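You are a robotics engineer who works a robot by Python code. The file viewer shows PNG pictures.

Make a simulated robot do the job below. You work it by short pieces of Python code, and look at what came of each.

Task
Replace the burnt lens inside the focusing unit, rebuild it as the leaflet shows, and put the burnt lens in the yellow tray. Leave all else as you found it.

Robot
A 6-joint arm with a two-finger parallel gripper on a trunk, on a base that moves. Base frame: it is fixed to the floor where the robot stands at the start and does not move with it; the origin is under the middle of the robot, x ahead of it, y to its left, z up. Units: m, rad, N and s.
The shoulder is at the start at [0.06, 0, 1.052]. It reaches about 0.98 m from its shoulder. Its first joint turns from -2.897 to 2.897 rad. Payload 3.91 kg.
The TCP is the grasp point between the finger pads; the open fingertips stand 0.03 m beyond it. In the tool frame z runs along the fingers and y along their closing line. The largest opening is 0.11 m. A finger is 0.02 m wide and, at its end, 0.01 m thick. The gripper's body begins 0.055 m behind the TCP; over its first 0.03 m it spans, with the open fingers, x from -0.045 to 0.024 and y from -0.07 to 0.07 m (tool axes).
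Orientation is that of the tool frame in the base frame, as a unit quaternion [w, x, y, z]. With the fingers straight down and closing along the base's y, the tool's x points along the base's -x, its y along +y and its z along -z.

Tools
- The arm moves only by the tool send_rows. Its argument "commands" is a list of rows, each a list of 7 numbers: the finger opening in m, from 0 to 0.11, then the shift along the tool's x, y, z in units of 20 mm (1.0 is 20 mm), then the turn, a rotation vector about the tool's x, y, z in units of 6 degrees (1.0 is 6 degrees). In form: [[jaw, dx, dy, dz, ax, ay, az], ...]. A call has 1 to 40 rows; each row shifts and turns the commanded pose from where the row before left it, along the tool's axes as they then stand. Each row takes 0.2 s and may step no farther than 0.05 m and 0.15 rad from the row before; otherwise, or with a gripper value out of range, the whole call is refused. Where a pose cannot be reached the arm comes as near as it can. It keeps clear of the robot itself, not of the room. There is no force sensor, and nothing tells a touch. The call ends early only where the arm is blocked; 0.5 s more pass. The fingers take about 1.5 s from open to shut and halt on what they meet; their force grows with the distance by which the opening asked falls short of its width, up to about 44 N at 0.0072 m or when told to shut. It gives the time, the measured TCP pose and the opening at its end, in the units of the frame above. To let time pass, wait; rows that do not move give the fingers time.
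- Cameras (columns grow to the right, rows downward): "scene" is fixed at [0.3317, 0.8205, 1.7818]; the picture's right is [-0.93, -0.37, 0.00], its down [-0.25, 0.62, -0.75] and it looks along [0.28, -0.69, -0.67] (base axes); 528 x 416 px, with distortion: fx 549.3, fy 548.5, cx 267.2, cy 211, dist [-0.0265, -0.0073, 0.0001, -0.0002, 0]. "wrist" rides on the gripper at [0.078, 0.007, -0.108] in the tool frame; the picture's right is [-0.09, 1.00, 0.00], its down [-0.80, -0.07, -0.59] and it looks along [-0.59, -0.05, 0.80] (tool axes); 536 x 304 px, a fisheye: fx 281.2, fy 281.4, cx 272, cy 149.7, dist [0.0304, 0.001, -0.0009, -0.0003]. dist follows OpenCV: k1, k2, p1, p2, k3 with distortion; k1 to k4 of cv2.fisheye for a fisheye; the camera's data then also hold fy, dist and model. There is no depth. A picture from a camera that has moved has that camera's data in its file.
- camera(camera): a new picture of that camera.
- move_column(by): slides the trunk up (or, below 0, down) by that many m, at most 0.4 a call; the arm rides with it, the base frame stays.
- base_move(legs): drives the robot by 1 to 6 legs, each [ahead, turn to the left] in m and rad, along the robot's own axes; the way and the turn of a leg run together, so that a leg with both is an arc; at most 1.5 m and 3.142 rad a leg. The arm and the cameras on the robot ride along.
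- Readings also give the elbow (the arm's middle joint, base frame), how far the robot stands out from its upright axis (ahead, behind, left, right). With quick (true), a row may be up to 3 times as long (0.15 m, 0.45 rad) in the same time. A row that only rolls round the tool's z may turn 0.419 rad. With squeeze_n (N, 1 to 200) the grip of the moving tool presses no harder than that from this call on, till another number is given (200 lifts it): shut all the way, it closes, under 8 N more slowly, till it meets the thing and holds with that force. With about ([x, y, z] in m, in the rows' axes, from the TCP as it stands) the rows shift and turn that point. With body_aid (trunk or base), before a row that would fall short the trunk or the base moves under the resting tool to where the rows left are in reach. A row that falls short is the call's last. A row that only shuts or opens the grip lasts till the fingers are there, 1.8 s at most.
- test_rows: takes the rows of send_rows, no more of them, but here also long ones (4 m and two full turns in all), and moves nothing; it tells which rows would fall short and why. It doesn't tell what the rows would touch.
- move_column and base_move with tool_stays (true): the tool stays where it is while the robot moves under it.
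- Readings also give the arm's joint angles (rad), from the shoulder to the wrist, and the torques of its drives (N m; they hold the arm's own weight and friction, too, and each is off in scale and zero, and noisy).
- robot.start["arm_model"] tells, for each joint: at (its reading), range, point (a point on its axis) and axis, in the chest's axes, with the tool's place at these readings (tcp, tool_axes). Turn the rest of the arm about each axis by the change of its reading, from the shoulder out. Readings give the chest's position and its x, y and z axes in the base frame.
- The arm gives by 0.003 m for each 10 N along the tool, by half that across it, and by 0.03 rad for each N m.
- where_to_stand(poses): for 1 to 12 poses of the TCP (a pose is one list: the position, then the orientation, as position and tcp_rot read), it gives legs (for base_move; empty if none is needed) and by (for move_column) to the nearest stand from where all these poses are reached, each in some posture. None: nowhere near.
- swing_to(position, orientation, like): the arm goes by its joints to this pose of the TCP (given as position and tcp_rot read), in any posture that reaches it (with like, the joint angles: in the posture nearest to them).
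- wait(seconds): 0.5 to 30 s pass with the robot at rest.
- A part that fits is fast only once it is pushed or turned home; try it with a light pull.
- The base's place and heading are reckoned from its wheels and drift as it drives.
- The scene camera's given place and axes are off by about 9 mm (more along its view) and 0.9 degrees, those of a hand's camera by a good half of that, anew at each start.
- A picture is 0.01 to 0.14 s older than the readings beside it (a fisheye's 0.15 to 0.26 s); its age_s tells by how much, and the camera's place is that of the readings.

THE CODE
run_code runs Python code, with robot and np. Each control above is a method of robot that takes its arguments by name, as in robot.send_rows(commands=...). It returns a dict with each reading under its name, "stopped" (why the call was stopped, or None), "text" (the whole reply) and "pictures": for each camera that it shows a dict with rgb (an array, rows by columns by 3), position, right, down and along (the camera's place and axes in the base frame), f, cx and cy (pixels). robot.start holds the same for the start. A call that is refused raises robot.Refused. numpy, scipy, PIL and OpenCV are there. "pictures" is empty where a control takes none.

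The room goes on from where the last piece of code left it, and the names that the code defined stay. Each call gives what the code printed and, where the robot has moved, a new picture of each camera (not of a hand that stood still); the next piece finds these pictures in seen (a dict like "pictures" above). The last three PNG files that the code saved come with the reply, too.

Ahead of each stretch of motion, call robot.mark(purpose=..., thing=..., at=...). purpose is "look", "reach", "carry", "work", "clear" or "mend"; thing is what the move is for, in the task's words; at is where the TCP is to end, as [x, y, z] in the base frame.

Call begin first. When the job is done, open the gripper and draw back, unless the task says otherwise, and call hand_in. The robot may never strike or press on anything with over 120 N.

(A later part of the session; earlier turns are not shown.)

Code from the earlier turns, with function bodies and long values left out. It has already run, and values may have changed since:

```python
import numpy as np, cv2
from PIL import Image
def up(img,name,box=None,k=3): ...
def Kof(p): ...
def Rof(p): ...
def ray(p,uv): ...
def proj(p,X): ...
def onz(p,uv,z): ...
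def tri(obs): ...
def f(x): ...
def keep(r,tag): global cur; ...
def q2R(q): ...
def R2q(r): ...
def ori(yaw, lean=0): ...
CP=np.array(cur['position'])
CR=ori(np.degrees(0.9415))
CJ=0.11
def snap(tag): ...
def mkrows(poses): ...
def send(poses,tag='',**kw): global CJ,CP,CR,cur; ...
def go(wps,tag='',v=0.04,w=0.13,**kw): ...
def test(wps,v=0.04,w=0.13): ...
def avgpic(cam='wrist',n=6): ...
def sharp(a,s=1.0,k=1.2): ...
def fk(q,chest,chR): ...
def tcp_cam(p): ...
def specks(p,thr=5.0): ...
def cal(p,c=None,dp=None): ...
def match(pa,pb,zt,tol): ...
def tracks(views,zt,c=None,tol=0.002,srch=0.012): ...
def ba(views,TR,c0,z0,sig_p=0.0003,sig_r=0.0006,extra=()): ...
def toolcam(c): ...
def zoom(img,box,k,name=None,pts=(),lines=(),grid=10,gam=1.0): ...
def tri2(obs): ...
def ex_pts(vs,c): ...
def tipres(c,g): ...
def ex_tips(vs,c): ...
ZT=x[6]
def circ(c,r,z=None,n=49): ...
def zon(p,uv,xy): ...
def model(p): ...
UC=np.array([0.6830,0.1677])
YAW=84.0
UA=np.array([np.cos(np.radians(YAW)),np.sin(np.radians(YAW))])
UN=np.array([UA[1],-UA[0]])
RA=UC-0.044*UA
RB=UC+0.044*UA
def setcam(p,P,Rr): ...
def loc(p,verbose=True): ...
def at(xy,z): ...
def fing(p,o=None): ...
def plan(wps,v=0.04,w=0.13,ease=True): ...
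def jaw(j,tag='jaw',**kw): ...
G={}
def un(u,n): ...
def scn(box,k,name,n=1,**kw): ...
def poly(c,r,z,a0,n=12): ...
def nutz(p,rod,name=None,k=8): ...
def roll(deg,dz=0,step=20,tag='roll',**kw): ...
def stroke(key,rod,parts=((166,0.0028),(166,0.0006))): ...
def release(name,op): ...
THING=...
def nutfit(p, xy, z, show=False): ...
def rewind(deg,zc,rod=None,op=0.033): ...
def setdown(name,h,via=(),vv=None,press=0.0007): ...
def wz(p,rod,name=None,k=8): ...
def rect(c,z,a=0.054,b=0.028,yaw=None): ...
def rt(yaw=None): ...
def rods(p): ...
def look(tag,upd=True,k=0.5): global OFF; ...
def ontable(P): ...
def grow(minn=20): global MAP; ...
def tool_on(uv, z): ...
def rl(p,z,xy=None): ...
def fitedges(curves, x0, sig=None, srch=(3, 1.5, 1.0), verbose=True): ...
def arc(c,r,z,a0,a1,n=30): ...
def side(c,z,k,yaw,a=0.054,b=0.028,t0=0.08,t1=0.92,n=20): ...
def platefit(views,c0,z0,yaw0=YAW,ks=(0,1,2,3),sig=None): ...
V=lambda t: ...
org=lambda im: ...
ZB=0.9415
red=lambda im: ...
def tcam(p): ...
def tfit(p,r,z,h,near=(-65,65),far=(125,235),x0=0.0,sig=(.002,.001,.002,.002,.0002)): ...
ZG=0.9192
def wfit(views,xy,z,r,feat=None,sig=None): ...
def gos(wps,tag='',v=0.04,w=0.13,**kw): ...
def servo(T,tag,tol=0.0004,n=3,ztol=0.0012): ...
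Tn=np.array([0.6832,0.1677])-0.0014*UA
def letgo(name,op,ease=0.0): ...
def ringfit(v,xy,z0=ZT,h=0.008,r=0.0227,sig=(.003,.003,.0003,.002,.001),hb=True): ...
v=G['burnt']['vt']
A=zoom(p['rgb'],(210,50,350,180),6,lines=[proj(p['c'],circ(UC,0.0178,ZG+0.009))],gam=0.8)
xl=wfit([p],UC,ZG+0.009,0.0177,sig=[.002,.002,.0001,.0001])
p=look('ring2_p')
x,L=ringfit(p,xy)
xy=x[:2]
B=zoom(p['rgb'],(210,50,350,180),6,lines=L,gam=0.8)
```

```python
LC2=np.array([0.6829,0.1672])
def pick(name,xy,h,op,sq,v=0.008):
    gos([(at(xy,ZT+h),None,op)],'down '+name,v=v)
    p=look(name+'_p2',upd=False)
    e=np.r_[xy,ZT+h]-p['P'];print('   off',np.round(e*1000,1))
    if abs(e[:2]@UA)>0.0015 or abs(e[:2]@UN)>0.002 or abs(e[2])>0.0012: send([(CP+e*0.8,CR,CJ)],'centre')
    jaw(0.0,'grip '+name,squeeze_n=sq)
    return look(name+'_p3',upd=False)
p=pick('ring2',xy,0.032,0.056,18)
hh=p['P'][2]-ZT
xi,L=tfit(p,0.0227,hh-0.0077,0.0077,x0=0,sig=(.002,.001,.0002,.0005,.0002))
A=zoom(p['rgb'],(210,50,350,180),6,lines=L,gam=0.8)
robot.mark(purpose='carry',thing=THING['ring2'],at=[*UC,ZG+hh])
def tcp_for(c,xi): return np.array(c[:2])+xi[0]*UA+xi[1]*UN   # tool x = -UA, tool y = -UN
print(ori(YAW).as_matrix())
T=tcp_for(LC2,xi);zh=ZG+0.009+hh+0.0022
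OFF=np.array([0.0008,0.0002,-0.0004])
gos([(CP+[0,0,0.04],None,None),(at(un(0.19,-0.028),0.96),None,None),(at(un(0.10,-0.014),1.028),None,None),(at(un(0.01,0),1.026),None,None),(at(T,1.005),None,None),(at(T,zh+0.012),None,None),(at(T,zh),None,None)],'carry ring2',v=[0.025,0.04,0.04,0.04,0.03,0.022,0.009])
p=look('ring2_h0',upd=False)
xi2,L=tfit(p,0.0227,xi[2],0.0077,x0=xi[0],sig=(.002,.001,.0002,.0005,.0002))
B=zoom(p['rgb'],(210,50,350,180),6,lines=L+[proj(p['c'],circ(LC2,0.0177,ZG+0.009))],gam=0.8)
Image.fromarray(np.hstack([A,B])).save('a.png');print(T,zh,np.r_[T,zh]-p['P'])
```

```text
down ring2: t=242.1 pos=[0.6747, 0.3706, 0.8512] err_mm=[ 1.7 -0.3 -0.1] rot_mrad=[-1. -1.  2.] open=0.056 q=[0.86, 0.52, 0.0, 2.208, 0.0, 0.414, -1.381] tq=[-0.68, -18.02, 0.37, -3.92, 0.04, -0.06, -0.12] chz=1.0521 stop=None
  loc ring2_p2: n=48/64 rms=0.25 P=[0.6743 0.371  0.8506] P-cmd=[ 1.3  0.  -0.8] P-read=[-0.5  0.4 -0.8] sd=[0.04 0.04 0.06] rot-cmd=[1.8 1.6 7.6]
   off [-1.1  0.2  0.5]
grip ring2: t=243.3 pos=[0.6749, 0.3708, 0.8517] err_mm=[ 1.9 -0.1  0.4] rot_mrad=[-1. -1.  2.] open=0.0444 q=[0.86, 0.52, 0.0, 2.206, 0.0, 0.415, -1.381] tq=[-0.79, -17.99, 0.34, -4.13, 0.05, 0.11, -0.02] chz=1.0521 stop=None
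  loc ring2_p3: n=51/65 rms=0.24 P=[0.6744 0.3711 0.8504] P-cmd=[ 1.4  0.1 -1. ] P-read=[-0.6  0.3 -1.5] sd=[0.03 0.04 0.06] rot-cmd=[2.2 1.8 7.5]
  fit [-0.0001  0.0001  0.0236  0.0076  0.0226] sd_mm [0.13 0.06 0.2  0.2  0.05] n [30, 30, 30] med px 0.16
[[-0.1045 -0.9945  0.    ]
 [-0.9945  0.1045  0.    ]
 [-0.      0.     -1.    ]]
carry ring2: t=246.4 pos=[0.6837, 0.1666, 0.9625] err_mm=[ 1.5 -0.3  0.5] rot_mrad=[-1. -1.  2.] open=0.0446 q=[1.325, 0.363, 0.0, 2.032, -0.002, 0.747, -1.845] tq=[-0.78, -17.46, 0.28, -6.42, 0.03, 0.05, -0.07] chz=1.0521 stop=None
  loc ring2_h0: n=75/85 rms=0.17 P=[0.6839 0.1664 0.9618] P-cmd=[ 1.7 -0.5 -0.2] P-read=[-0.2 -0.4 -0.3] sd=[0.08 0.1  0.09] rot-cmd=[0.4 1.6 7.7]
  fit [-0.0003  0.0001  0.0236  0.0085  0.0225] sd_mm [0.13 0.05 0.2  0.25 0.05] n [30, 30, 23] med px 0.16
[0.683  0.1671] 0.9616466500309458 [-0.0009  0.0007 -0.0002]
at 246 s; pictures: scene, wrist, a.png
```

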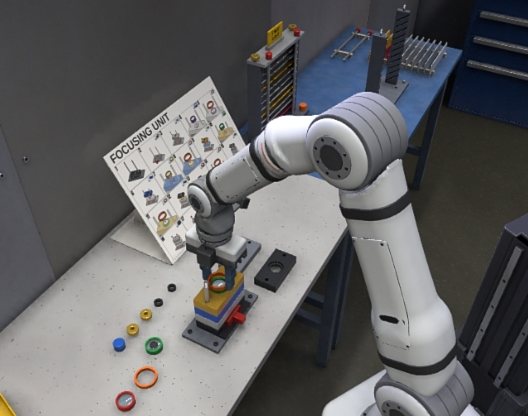

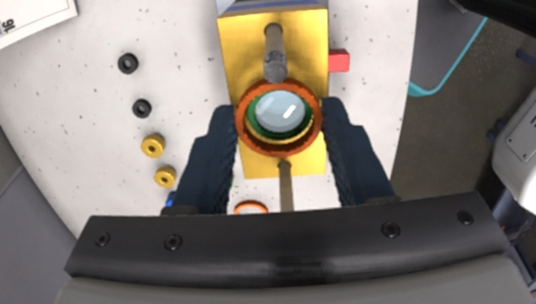

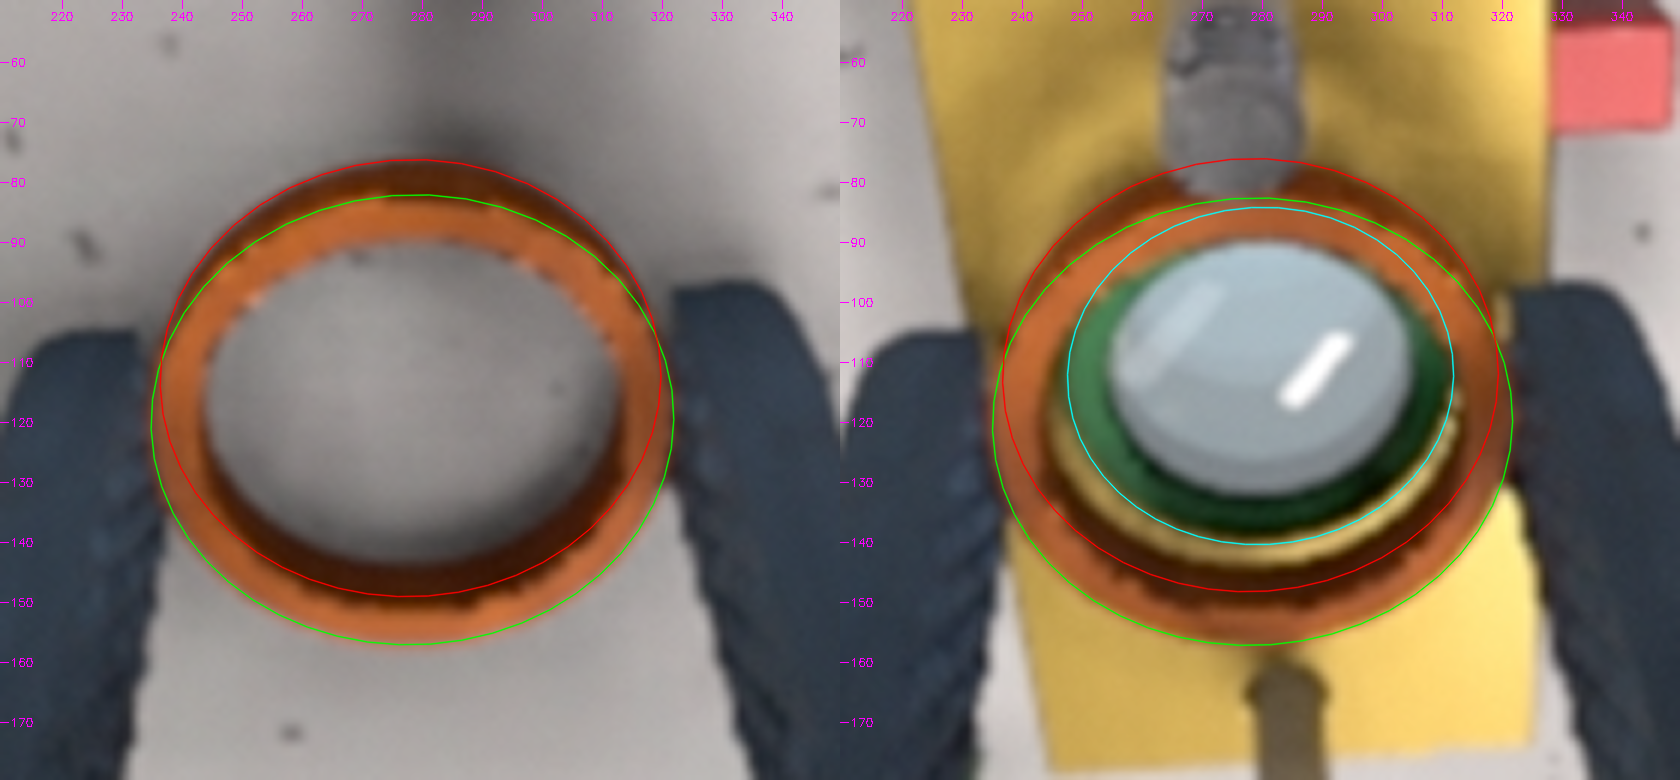

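```python
p=servo([*T,zh],'ring2_h')
gos([(CP+[0,0,ZG+hh-p['P'][2]-0.001],None,None)],'seat ring2',v=0.003)
p=look('ring2_in',upd=False);print('above seat mm',(p['P'][2]-ZG-hh)*1000)
A=zoom(p['rgb'],(210,50,350,180),6,lines=[proj(p['c'],circ(LC2,0.0226,ZG+0.008))],gam=0.8)
v=G['ring2']['v'];B=zoom(v['rgb'],(210,50,350,180),6,lines=[proj(v['c'],circ(UC,0.0226,ZG+0.008))],gam=0.8)
Image.fromarray(np.hstack([A,B])).save('a.png')
```

```text
loc ring2_h: n=76/89 rms=0.17 P=[0.6839 0.1665 0.9618] P-cmd=[ 1.7 -0.4 -0.2] P-read=[-0.2 -0.4 -0.3] sd=[0.08 0.1  0.09] rot-cmd=[0.2 1.6 7.7]
trim: t=247.0 pos=[0.6823, 0.167, 0.9616] err_mm=[ 1.  -0.5 -0.4] rot_mrad=[-1. -1.  2.] open=0.0446 q=[1.325, 0.36, 0.0, 2.037, -0.002, 0.745, -1.845] tq=[-0.74, -17.4, 0.12, -6.18, 0.06, -0.11, -0.04] chz=1.0521 stop=None
  loc ring2_h0: n=73/85 rms=0.14 P=[0.6829 0.1671 0.9616] P-cmd=[ 1.5 -0.4 -0.5] P-read=[ 0.3 -0.3  0.3] sd=[0.08 0.1  0.09] rot-cmd=[0.8 1.7 7.9]
   left mm [0.1  0.03 0.06]
seat ring2: t=248.4 pos=[0.6837, 0.1692, 0.9506] err_mm=[2.4 1.7 0.7] rot_mrad=[-1. -1.  2.] open=0.0446 q=[1.323, 0.379, 0.0, 2.047, 0.0, 0.716, -1.843] tq=[0.12, -16.4, 0.44, -5.41, -0.21, -0.02, -0.02] chz=1.0521 stop=None
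  loc ring2_in: n=71/84 rms=0.11 P=[0.6828 0.1686 0.9506] P-cmd=[1.5 1.1 0.7] P-read=[-0.9 -0.9 -0.2] sd=[0.08 0.11 0.09] rot-cmd=[0.9 0.2 8.2]
above seat mm 0.12130270024657275
at 248 s; pictures: scene, wrist, a.png
```

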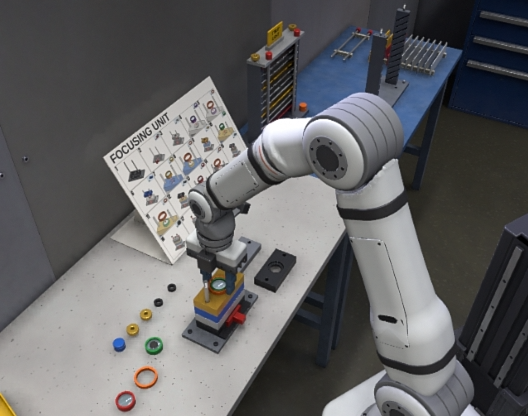

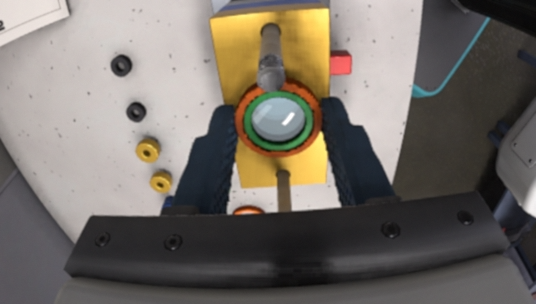

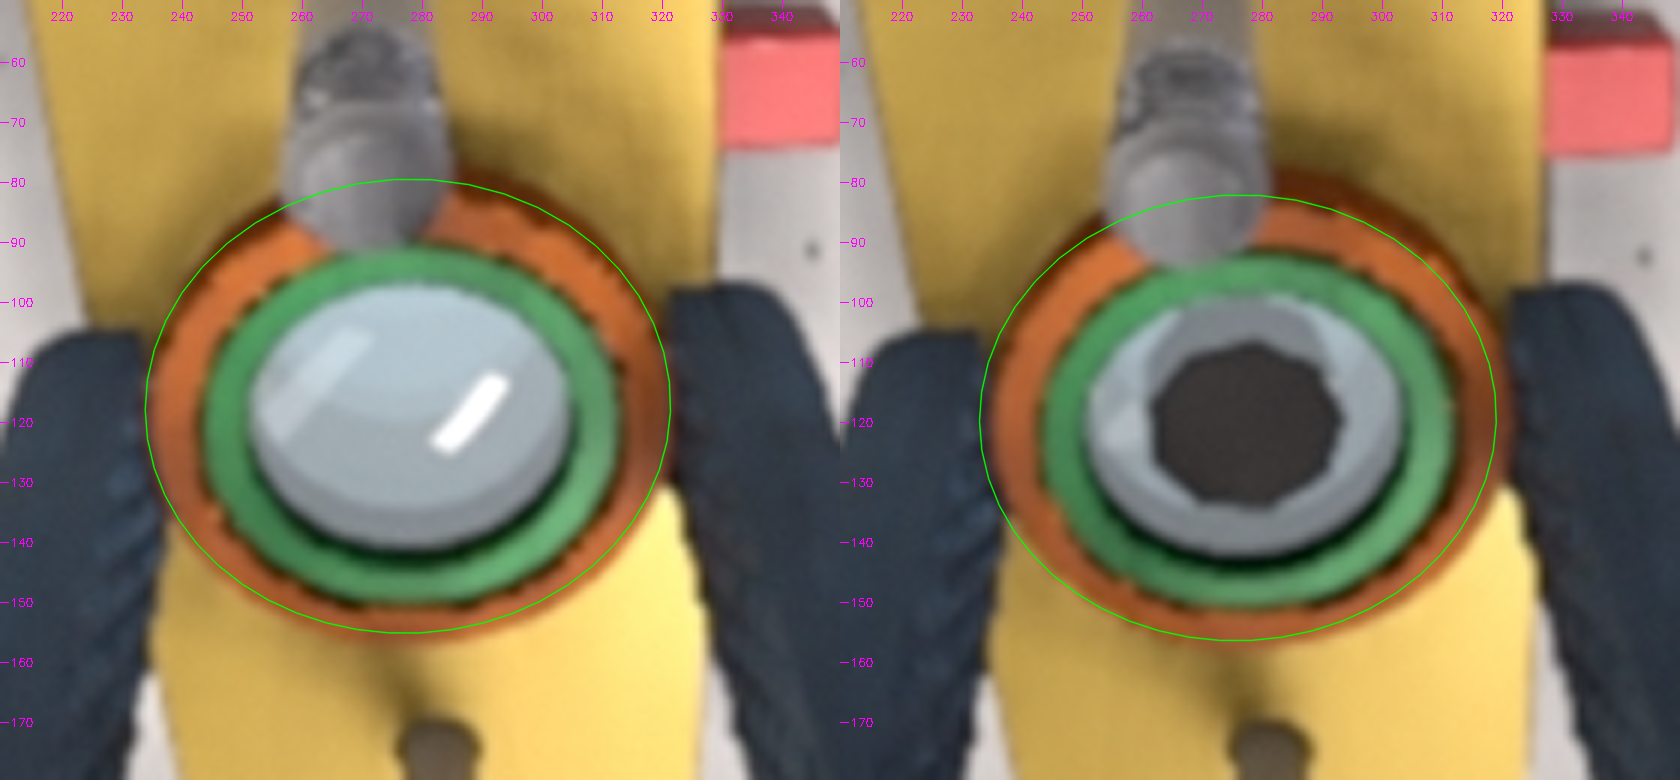

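```python
send([(CP+[0.0001,-0.001,0.0003],CR,CJ)],'centre')
p=letgo('ring2',0.058)
x,L=ringfit(p,UC,z0=ZG,sig=(.003,.003,.0001,.0002,.0002))
A=zoom(p['rgb'],(210,50,350,180),6,lines=L,gam=0.8)
xb=platefit([G['black']['vt']],G['black']['Pt'][:2],ZT+0.0215,ks=(0,1,3),sig=[.003,.003,.001,.02])
robot.mark(purpose='reach',thing=THING['black'],at=[*xb[:2],0.854])
OFF=np.array([0.0012,-0.0005,0.0]);xy=xb[:2]
gos([(CP+[0,0,0.02],None,None),(at(UC,1.024),None,0.072),(at(un(-0.10,-0.03),1.02),None,None),(at(xy,0.95),None,None),(at(xy,0.90),None,None),(at(xy,ZT+0.058),None,None)],'to black',v=[0.015,0.03,0.04,0.04,0.04,0.018])
p=look('black_p')
xb=platefit([p],xy,ZT+0.0215,sig=[.003,.003,.001,.02])
B=zoom(p['rgb'],(180,0,380,195),4,lines=[proj(p['c'],rect(xb,xb[2],yaw=np.degrees(xb[3])))],gam=0.6)
Image.fromarray(np.hstack([A,B])).save('a.png')
```

```text
centre: t=248.9 pos=[0.6821, 0.1671, 0.9505] err_mm=[0.7 0.6 0.3] rot_mrad=[0. 3. 2.] open=0.0447 q=[1.326, 0.379, 0.0, 2.044, 0.0, 0.719, -1.847] tq=[-0.13, -16.97, 0.46, -6.26, -0.32, -0.08, -0.08] chz=1.0521 stop=None
let go ring2: t=249.8 pos=[0.6821, 0.167, 0.9503] err_mm=[0.7 0.5 0.1] rot_mrad=[0. 0. 2.] open=0.0584 q=[1.326, 0.38, 0.0, 2.044, 0.0, 0.719, -1.845] tq=[-0.63, -16.97, 0.45, -5.99, 0.0, -0.01, -0.07] chz=1.0521 stop=None
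  loc ring2_go: n=67/80 rms=0.14 P=[0.6826 0.1666 0.9504] P-cmd=[1.1 0.1 0.2] P-read=[ 0.2 -0.5  0. ] sd=[0.08 0.11 0.09] rot-cmd=[1.1 1.8 7.3]
  fit [0.6826 0.1666 0.9192 0.0084 0.0225] sd_mm [0.06 0.14 0.1  0.26 0.08] n [30, 27, 26] med px 0.26
  fit [0.6208 0.0035 0.8405 1.4674] sd_mm [0.06 0.06 0.12 1.34] n [19, 12, 16] med px 0.12
   yaw 84.07723527238679 offset u,n mm [-169.81  -44.7 ]
to black: t=252.9 pos=[0.6186, 0.005, 0.8755] err_mm=[-1.   1.  -1.6] rot_mrad=[0. 3. 2.] open=0.0721 q=[1.691, 0.581, 0.0, 1.965, -0.002, 0.595, -2.21] tq=[-0.6, -20.15, 0.36, -5.65, -0.02, 0.0, -0.01] chz=1.0521 stop=None
  loc black_p: n=18/58 rms=0.22 P=[0.6194 0.0023 0.8752] P-cmd=[-0.2 -1.7 -2. ] P-read=[-0.3 -2.3  0.4] sd=[0.09 0.1  0.12] rot-cmd=[2.  0.9 9.7]
  fit [0.6209 0.0035 0.8404 1.4675] sd_mm [0.04 0.06 0.11 1.2 ] n [20, 20, 20, 19] med px 0.14
   yaw 84.08278494167101 offset u,n mm [-169.79  -44.6 ]
at 253 s; pictures: scene, wrist, a.png
```

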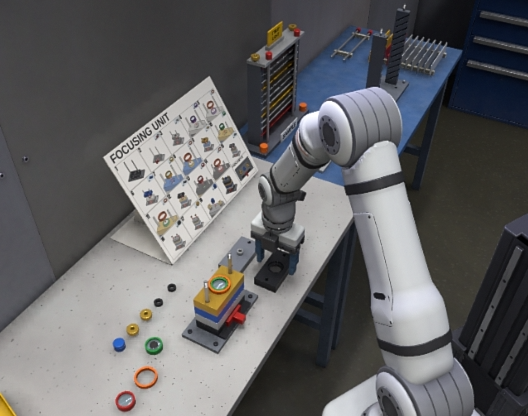

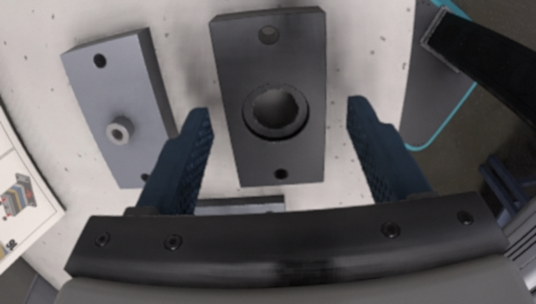

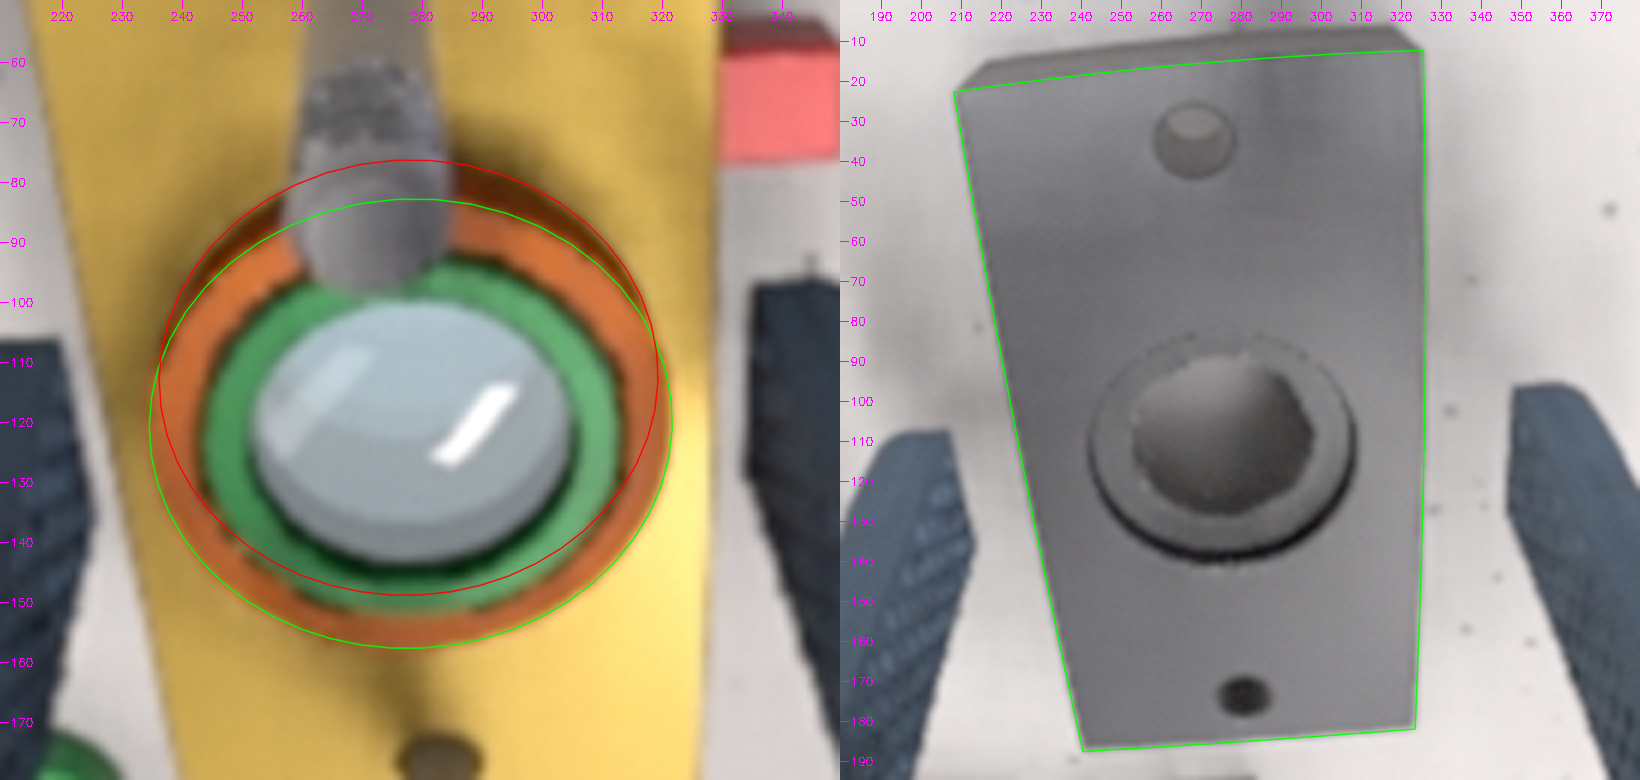

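```python
p=pick('black',xb[:2],0.0348,0.068,35,v=0.010)
hb=p['P'][2]-ZT
def tplate(p,ztop,ks=(0,1,2,3)):
    # plate's top in tool axes: centre x,y, z, turn about z, pitch about y
    c=tcam(p)
    def sd(x,k):
        P=side(x,0,k,x[3]);P[:,2]=x[2]+x[4]*(P[:,0]-x[0]);return P
    x=fitedges([(c,(lambda x,k=k:sd(x,k)),None,0) for k in ks],[0,0,ztop,0,0],sig=[.003,.001,.001,.02,.02])
    return x,[proj(c,sd(x,k)) for k in range(4)]
xo,_=tplate(G['black']['v'],0.0124);print('at removal',G['black']['P'],(G['black']['R']*ori(YAW).inv()).as_rotvec())
xo2,_=tplate(V('black_above'),0.0124)
xi,L=tplate(p,hb-0.022)
robot.mark(purpose='carry',thing=THING['black'],at=[*UC,ZG+hb])
T=tcp_for(UC,xi-xo2+np.r_[xo2[:2],0,0,0]);zh=0.9804+hb+0.002;print(T,zh,hb)
OFF=np.array([0.0006,0.0003,-0.0004])
gos([(CP+[0,0,0.04],None,None),(at(un(-0.165,-0.04),0.98),None,None),(at(un(-0.125,-0.03),1.03),None,None),(at(un(-0.008,0),1.032),None,None),(at(T,1.028),None,None),(at(T,zh),None,None)],'carry black',v=[0.025,0.04,0.035,0.035,0.015,0.008])
p=look('black_h0',upd=False)
xi2,L=tplate(p,hb-0.022);print(np.r_[T,zh]-p['P'],(p['R']*ori(YAW).inv()).as_rotvec())
zoom(p['rgb'],(180,0,380,215),6,'a.png',lines=L+rods(p),gam=0.6)
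_=scn((170,210,280,330),9,'b.png')
```

```text
down black: t=253.9 pos=[0.622, 0.0042, 0.8532] err_mm=[ 1.2  0.3 -1.5] rot_mrad=[0. 3. 2.] open=0.0685 q=[1.684, 0.628, 0.0, 1.962, -0.002, 0.553, -2.204] tq=[-0.58, -21.17, 0.36, -5.21, -0.01, -0.1, -0.04] chz=1.0521 stop=None
  loc black_p2: n=13/28 rms=0.22 P=[0.6223 0.0034 0.8537] P-cmd=[ 1.5 -0.5 -1. ] P-read=[-0.3 -1.5  1. ] sd=[0.08 0.1  0.12] rot-cmd=[ 2.4  2.7 10.4]
   off [-1.4  0.1  0.2]
grip black: t=254.9 pos=[0.6218, 0.0041, 0.8532] err_mm=[ 1.   0.2 -1.5] rot_mrad=[0. 3. 2.] open=0.0558 q=[1.686, 0.628, 0.0, 1.962, 0.0, 0.553, -2.204] tq=[-0.39, -20.87, 0.2, -5.07, 0.42, 0.0, -0.27] chz=1.0521 stop=None
  loc black_p3: n=13/42 rms=0.25 P=[0.6228 0.0034 0.8529] P-cmd=[ 2.  -0.6 -1.8] P-read=[ 0.4 -1.5  0.2] sd=[0.08 0.1  0.13] rot-cmd=[ 2.2  2.7 11. ]
  fit [-0.0002 -0.0002  0.0121  0.0065  0.0312] sd_mm [0.08 0.05 0.2  1.49 2.89] n [19, 18, 14, 12] med px 0.2
at removal [0.6836 0.1673 0.9539] [ 0.0014  0.0055 -0.0012]
  fit [-0.0007  0.0003  0.012  -0.0069  0.023 ] sd_mm [0.07 0.05 0.14 1.56 2.15] n [15, 20, 19, 12] med px 0.2
  fit [ 0.0003 -0.      0.0111  0.003   0.0217] sd_mm [0.06 0.05 0.14 1.58 2.15] n [18, 19, 17, 12] med px 0.16
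[0.683 0.168] 1.0161438256638264 0.0337438256638265
carry black: t=257.8 pos=[0.6817, 0.1665, 1.017] err_mm=[-0.7 -1.2  0.5] rot_mrad=[0. 3. 2.] open=0.0558 q=[1.326, 0.278, 0.0, 1.981, 0.0, 0.887, -1.845] tq=[-0.66, -16.93, 0.24, -7.67, 0.01, -0.06, -0.09] chz=1.0521 stop=None
  loc black_h0: n=65/76 rms=0.16 P=[0.6832 0.167  1.0175] P-cmd=[ 0.8 -0.7  1. ] P-read=[0.3 0.6 0.8] sd=[0.14 0.17 0.14] rot-cmd=[1.5 3.3 7.1]
  fit [ 0.0001  0.0001  0.0124 -0.011   0.0453] sd_mm [0.09 0.06 0.22 1.52 3.18] n [15, 18, 20, 12] med px 0.16
[-0.0002  0.001  -0.0014] [ 0.0015  0.0034 -0.0007]
at 258 s; pictures: scene, wrist, a.png, b.png
```

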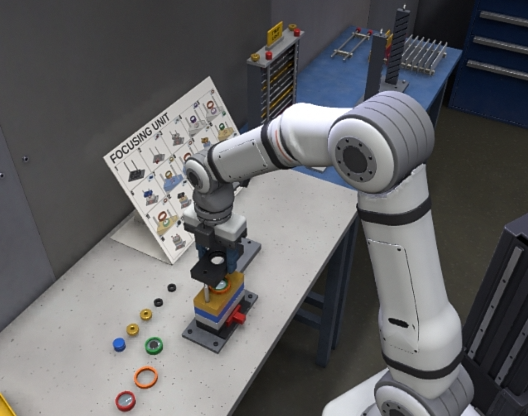

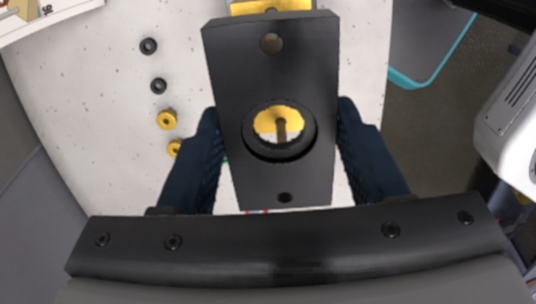

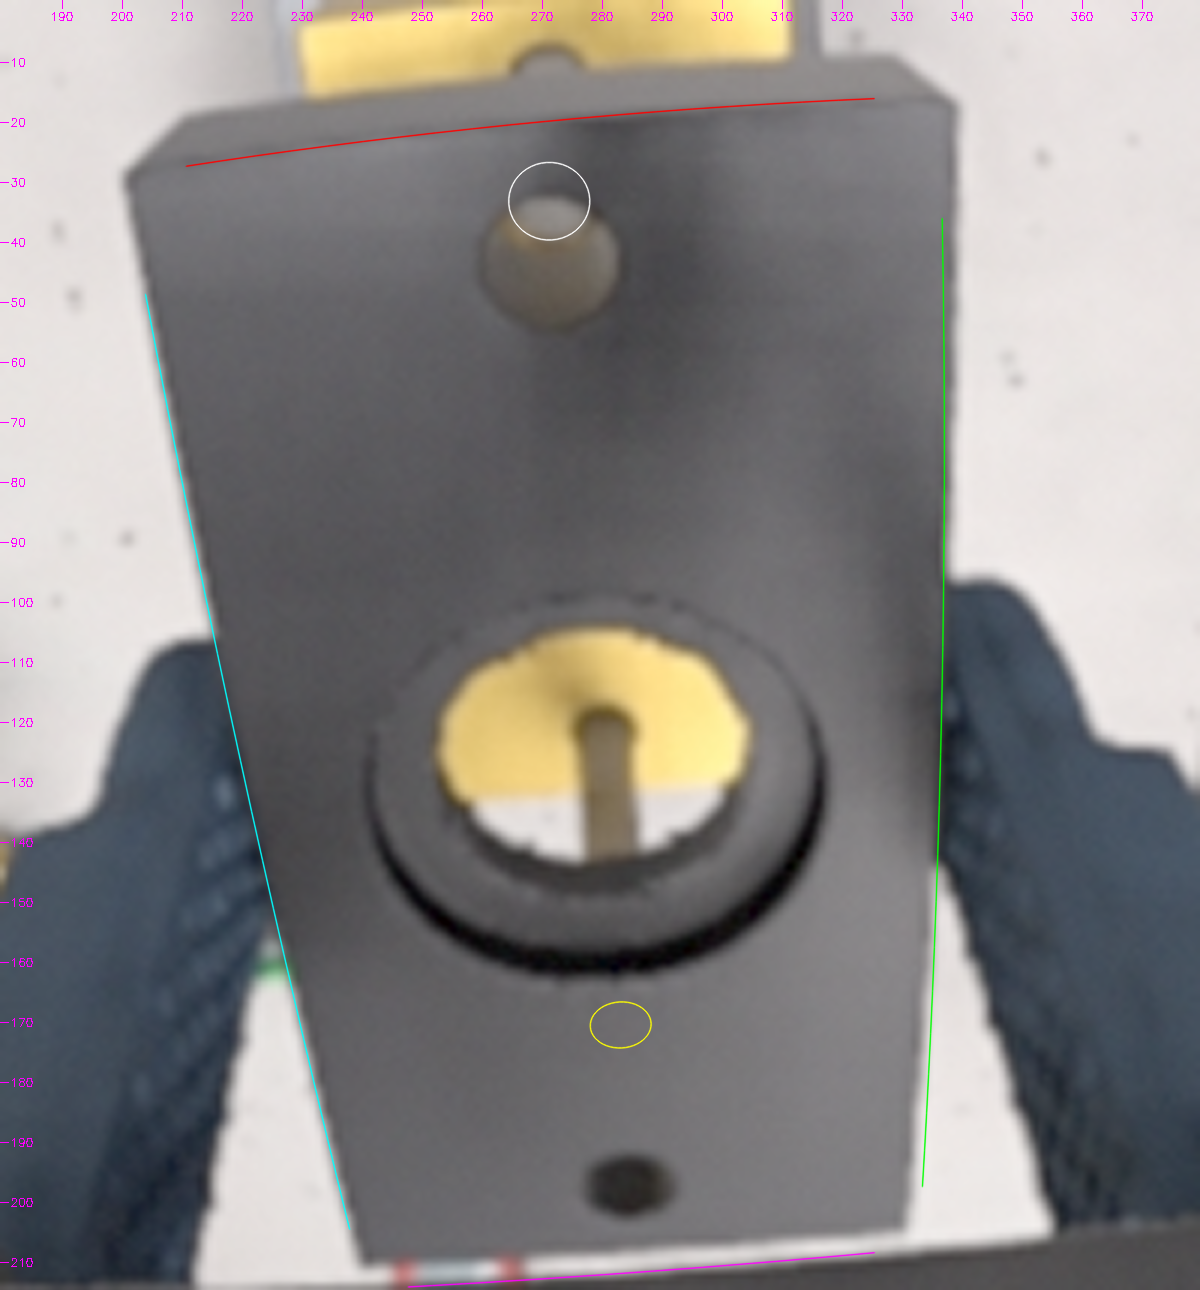

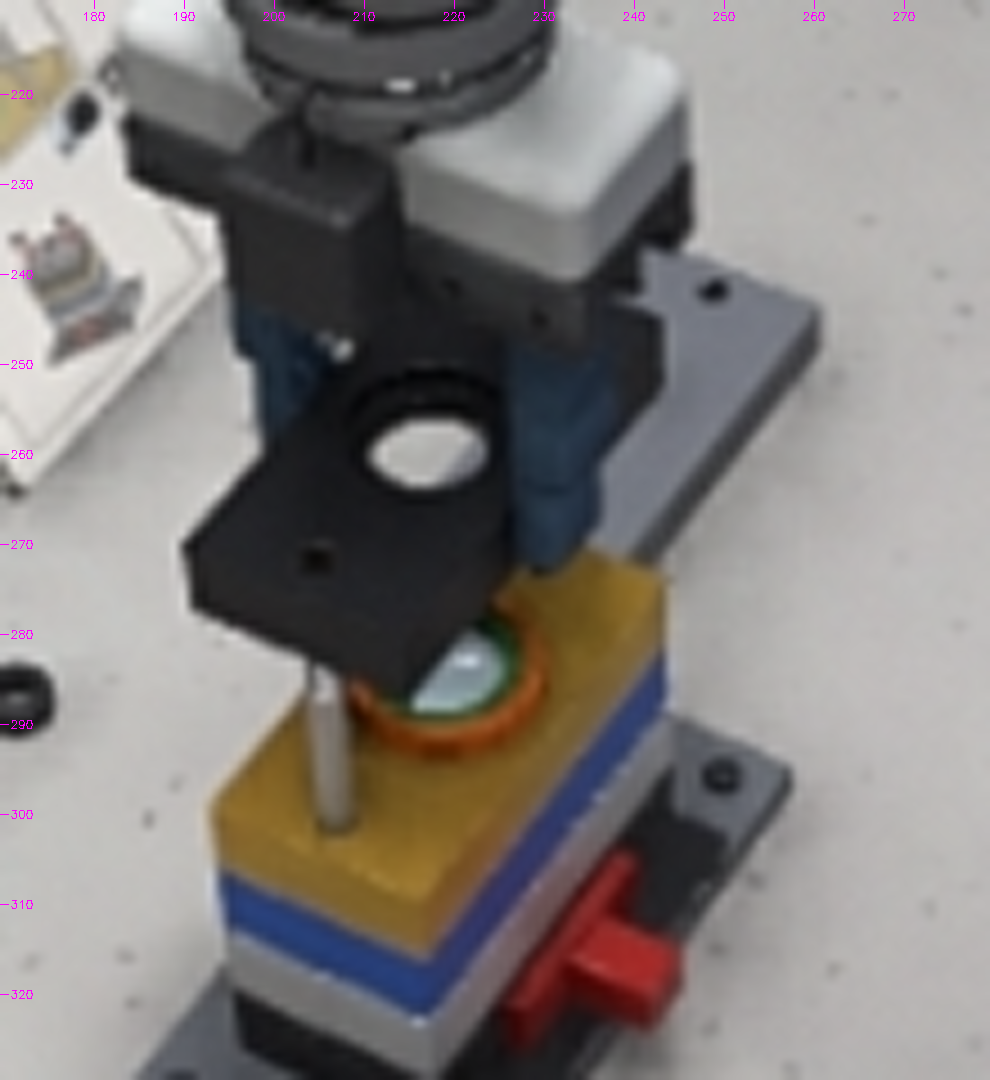

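```python
def holes(p,ztop,r=0.0048):
    c=tcam(p);out=[];L=[]
    for s,(a0,a1) in((1,(60,300)),(-1,(0,350))):
        x=fitedges([(c,lambda x:arc(x,x[2],ztop,a0,a1),None,0)],[s*0.044,0,r],sig=[.002,.002,.0003],srch=(2,1.2,1.0));out.append(x);L.append(proj(c,circ(x,x[2],ztop)))
    return out,L
Ho,Lo=holes(V('black_above'),0.0124)
Hn,Ln=holes(p,hb-0.0215)
def hole_err(p,H,ztop,th):
    E=[]
    for x,rod in zip(H,(RA,RB)):
        W=p['P']+p['R'].apply([x[0],x[1],ztop+th]);E.append(rod-W[:2])
    print('rod minus hole (u,n) mm',[np.round([e@UA*1000,e@UN*1000],2) for e in E]);return E
hole_err(G['black']['v'],Ho,0.0124,0.011)
E=hole_err(p,Hn,hb-0.0215,0.0215)
Image.fromarray(np.hstack([zoom(V('black_above')['rgb'],(240,20,310,215),6,lines=Lo,gam=0.6),zoom(p['rgb'],(240,20,310,215),6,lines=Ln,gam=0.6)])).save('a.png')
```

```text
fit [ 0.044  -0.0002  0.0047] sd_mm [0.11 0.06 0.05] n [27] med px 0.2
  fit [-0.044   0.0003  0.0044] sd_mm [0.08 0.07 0.05] n [30] med px 0.1
  fit [ 0.0449 -0.0001  0.0048] sd_mm [0.08 0.04 0.04] n [29] med px 0.13
  fit [-0.0439  0.0003  0.0045] sd_mm [0.08 0.07 0.05] n [30] med px 0.09
rod minus hole (u,n) mm [array([ 0.34, -0.59]), array([ 0.32, -0.21])]
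rod minus hole (u,n) mm [array([ 1.5 , -0.16]), array([0.68, 0.11])]
at 258 s; pictures: a.png
```

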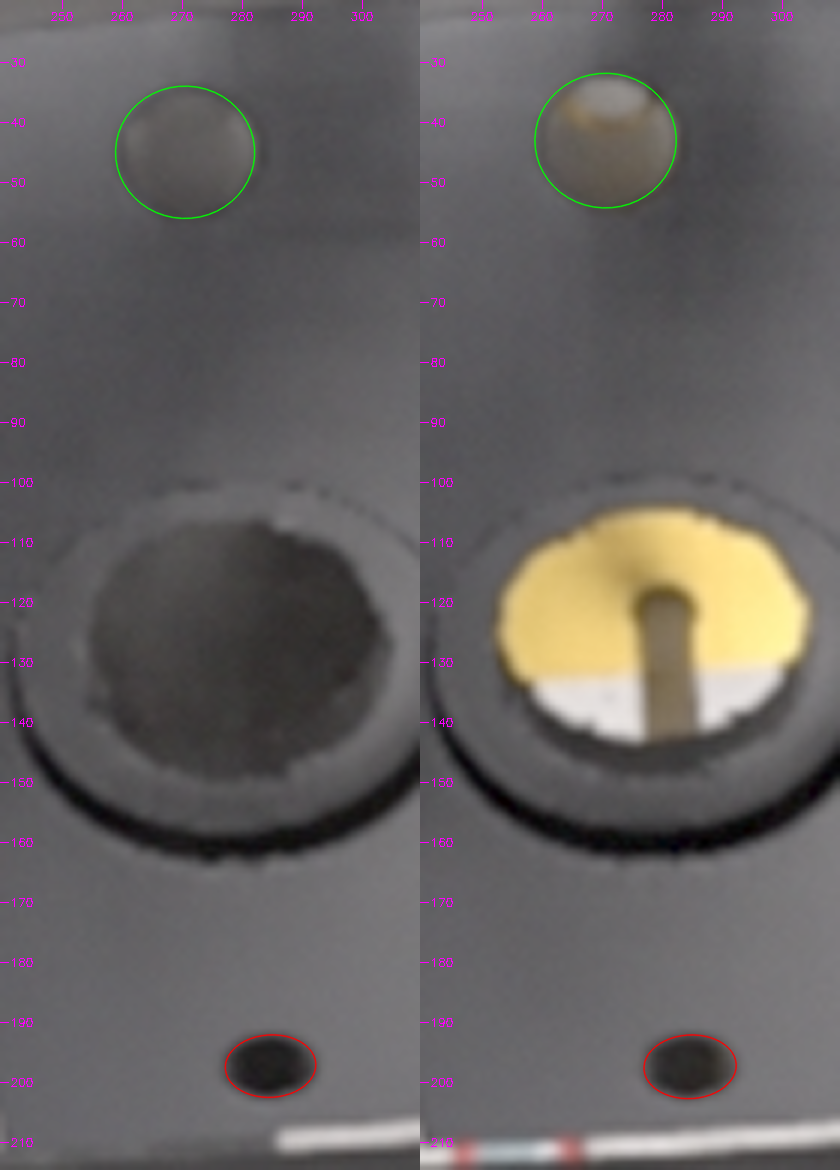

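```python
T=UC+0.0008*UA;hb=0.0330
p=servo([*T,1.0165],'black_h',tol=0.0005)
gos([(CP+[0,0,-0.012],None,None)],'onto rods',v=0.003)
p=look('black_i1',upd=False)
zoom(p['rgb'],(180,0,380,215),5,'a.png',lines=rods(p),gam=0.6)
```

```text
loc black_h: n=66/74 rms=0.17 P=[0.6833 0.1668 1.0175] P-cmd=[ 0.9 -0.9  1. ] P-read=[0.5 0.4 0.8] sd=[0.13 0.16 0.14] rot-cmd=[2.7 3.9 6.9]
trim: t=258.3 pos=[0.6835, 0.1693, 1.0159] err_mm=[ 1.3  0.1 -0.6] rot_mrad=[0. 3. 2.] open=0.0558 q=[1.321, 0.276, 0.0, 1.983, 0.0, 0.885, -1.841] tq=[-0.62, -17.33, 0.46, -7.56, 0.01, -0.08, -0.07] chz=1.0521 stop=None
  loc black_h0: n=66/79 rms=0.15 P=[0.6835 0.1678 1.0161] P-cmd=[ 1.4 -1.5 -0.5] P-read=[-0.1 -1.5  0. ] sd=[0.14 0.16 0.14] rot-cmd=[1.7 3.6 7.3]
trim: t=258.9 pos=[0.6823, 0.1712, 1.0172] err_mm=[0.5 1.3 0.7] rot_mrad=[0. 3. 2.] open=0.0558 q=[1.319, 0.272, 0.0, 1.983, 0.0, 0.888, -1.84] tq=[-0.69, -16.94, 0.27, -7.67, 0.03, 0.01, -0.07] chz=1.0521 stop=None
  loc black_h1: n=61/69 rms=0.16 P=[0.6833 0.1694 1.0165] P-cmd=[ 1.5 -0.5 -0.1] P-read=[ 0.4 -1.7 -0.6] sd=[0.14 0.17 0.15] rot-cmd=[1.  3.5 7.6]
trim: t=259.4 pos=[0.6814, 0.1684, 1.0168] err_mm=[-0.2 -0.7  0.3] rot_mrad=[1. 1. 2.] open=0.0558 q=[1.323, 0.274, 0.0, 1.984, 0.0, 0.885, -1.843] tq=[-0.61, -16.6, 0.49, -7.58, -0.03, -0.03, -0.02] chz=1.0521 stop=None
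  loc black_h2: n=61/70 rms=0.15 P=[0.683  0.1694 1.0167] P-cmd=[1.4 0.3 0.1] P-read=[0.7 1.1 0.4] sd=[0.14 0.16 0.15] rot-cmd=[1.7 3.1 7.9]
   left mm [ 0.1  -0.88 -0.16]
onto rods: t=260.8 pos=[0.6836, 0.1684, 1.0038] err_mm=[ 2.  -0.7 -0.7] rot_mrad=[0. 3. 2.] open=0.0558 q=[1.321, 0.293, 0.0, 1.997, 0.0, 0.855, -1.841] tq=[-0.59, -17.64, 0.55, -7.82, 0.06, 0.04, -0.06] chz=1.0521 stop=None
  loc black_i1: n=59/65 rms=0.14 P=[0.6833 0.1689 1.0036] P-cmd=[ 1.7 -0.2 -0.9] P-read=[-0.5 -0.   0.4] sd=[0.13 0.15 0.13] rot-cmd=[2.6 3.7 7.6]
at 261 s; pictures: scene, wrist, a.png
```

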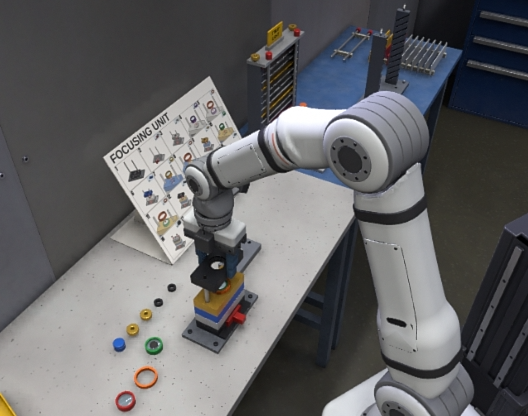

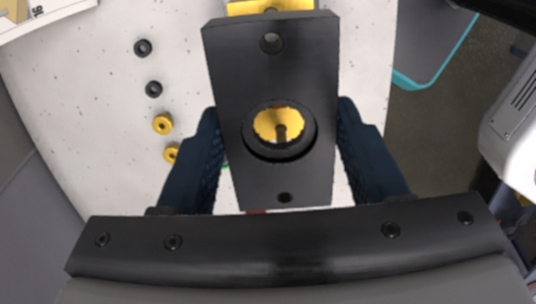

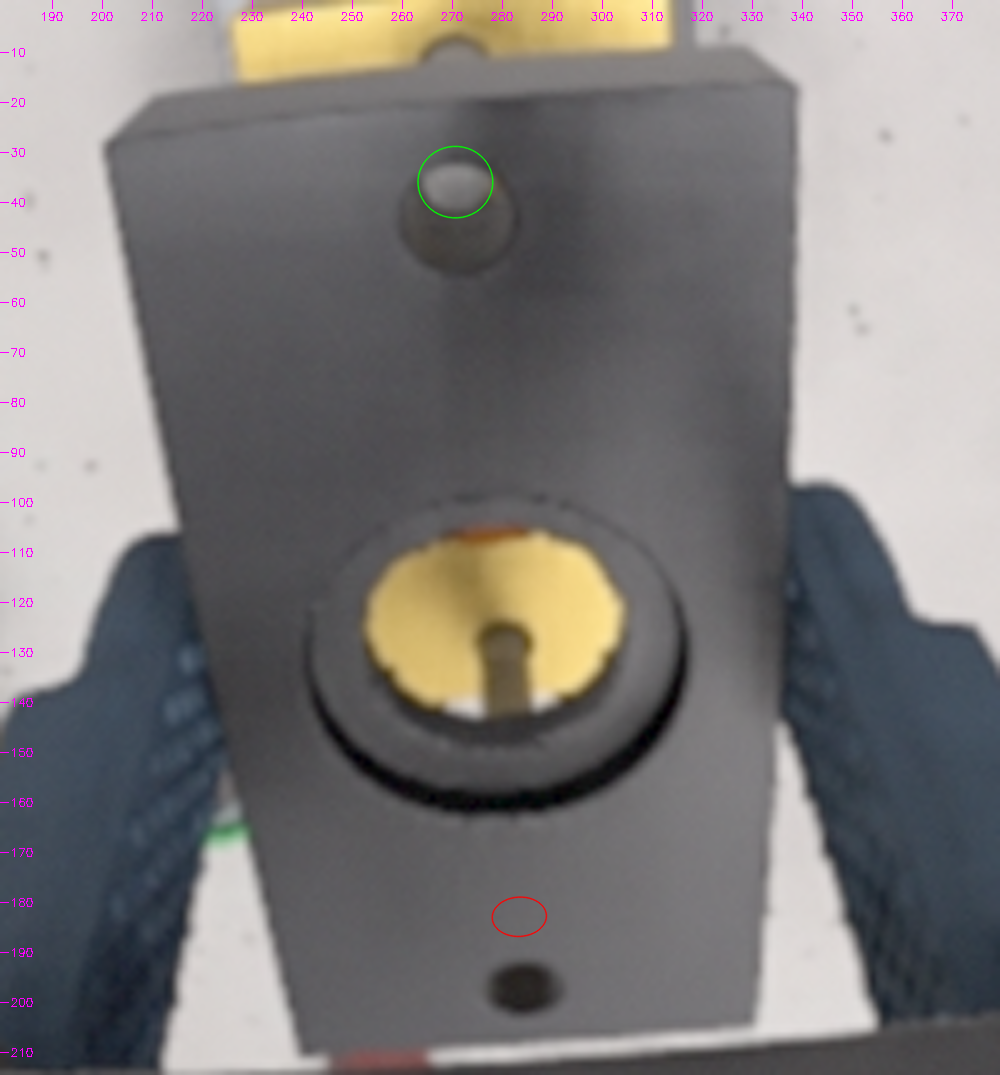

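```python
gos([(np.array([CP[0]-0.0002,CP[1]-0.0003,0.965]),None,None),(np.array([CP[0]-0.0002,CP[1]-0.0003,0.9515]),None,None)],'seat black',v=[0.010,0.004])
p=look('black_i2',upd=False)
xb=platefit([p],UC,ZB,ks=(0,1,3),sig=[.001,.001,.003,.01]);platefit([G['black']['v']],UC,ZB,ks=(0,1,3),sig=[.001,.001,.003,.01])
zoom(p['rgb'],(180,0,380,215),5,'a.png',lines=rods(p)+[proj(p['c'],rect(UC,ZB))],gam=0.6)
_=scn((170,230,280,340),9,'b.png')
```

```text
seat black: t=263.1 pos=[0.6823, 0.1691, 0.953] err_mm=[0.9 0.3 1.5] rot_mrad=[0. 3. 2.] open=0.0558 q=[1.323, 0.377, 0.0, 2.042, 0.0, 0.726, -1.843] tq=[-0.48, -15.5, 0.25, -6.03, 0.36, 0.09, -0.24] chz=1.0522 stop=None
  loc black_i2: n=68/81 rms=0.14 P=[0.6831 0.168  0.9529] P-cmd=[ 1.8 -0.7  1.4] P-read=[ 0.8 -1.   0.4] sd=[0.08 0.11 0.09] rot-cmd=[1.2 1.9 7.4]
  fit [0.6836 0.1665 0.9441 1.4636] sd_mm [0.06 0.07 0.12 1.51] n [18, 12, 19] med px 0.23
   yaw 83.85576425110175 offset u,n mm [-1.13  0.75]
  fit [0.6841 0.1667 0.9443 1.4634] sd_mm [0.06 0.06 0.13 1.43] n [19, 11, 17] med px 0.18
   yaw 83.84593478055967 offset u,n mm [-0.91  1.25]
at 263 s; pictures: scene, wrist, a.png, b.png
```

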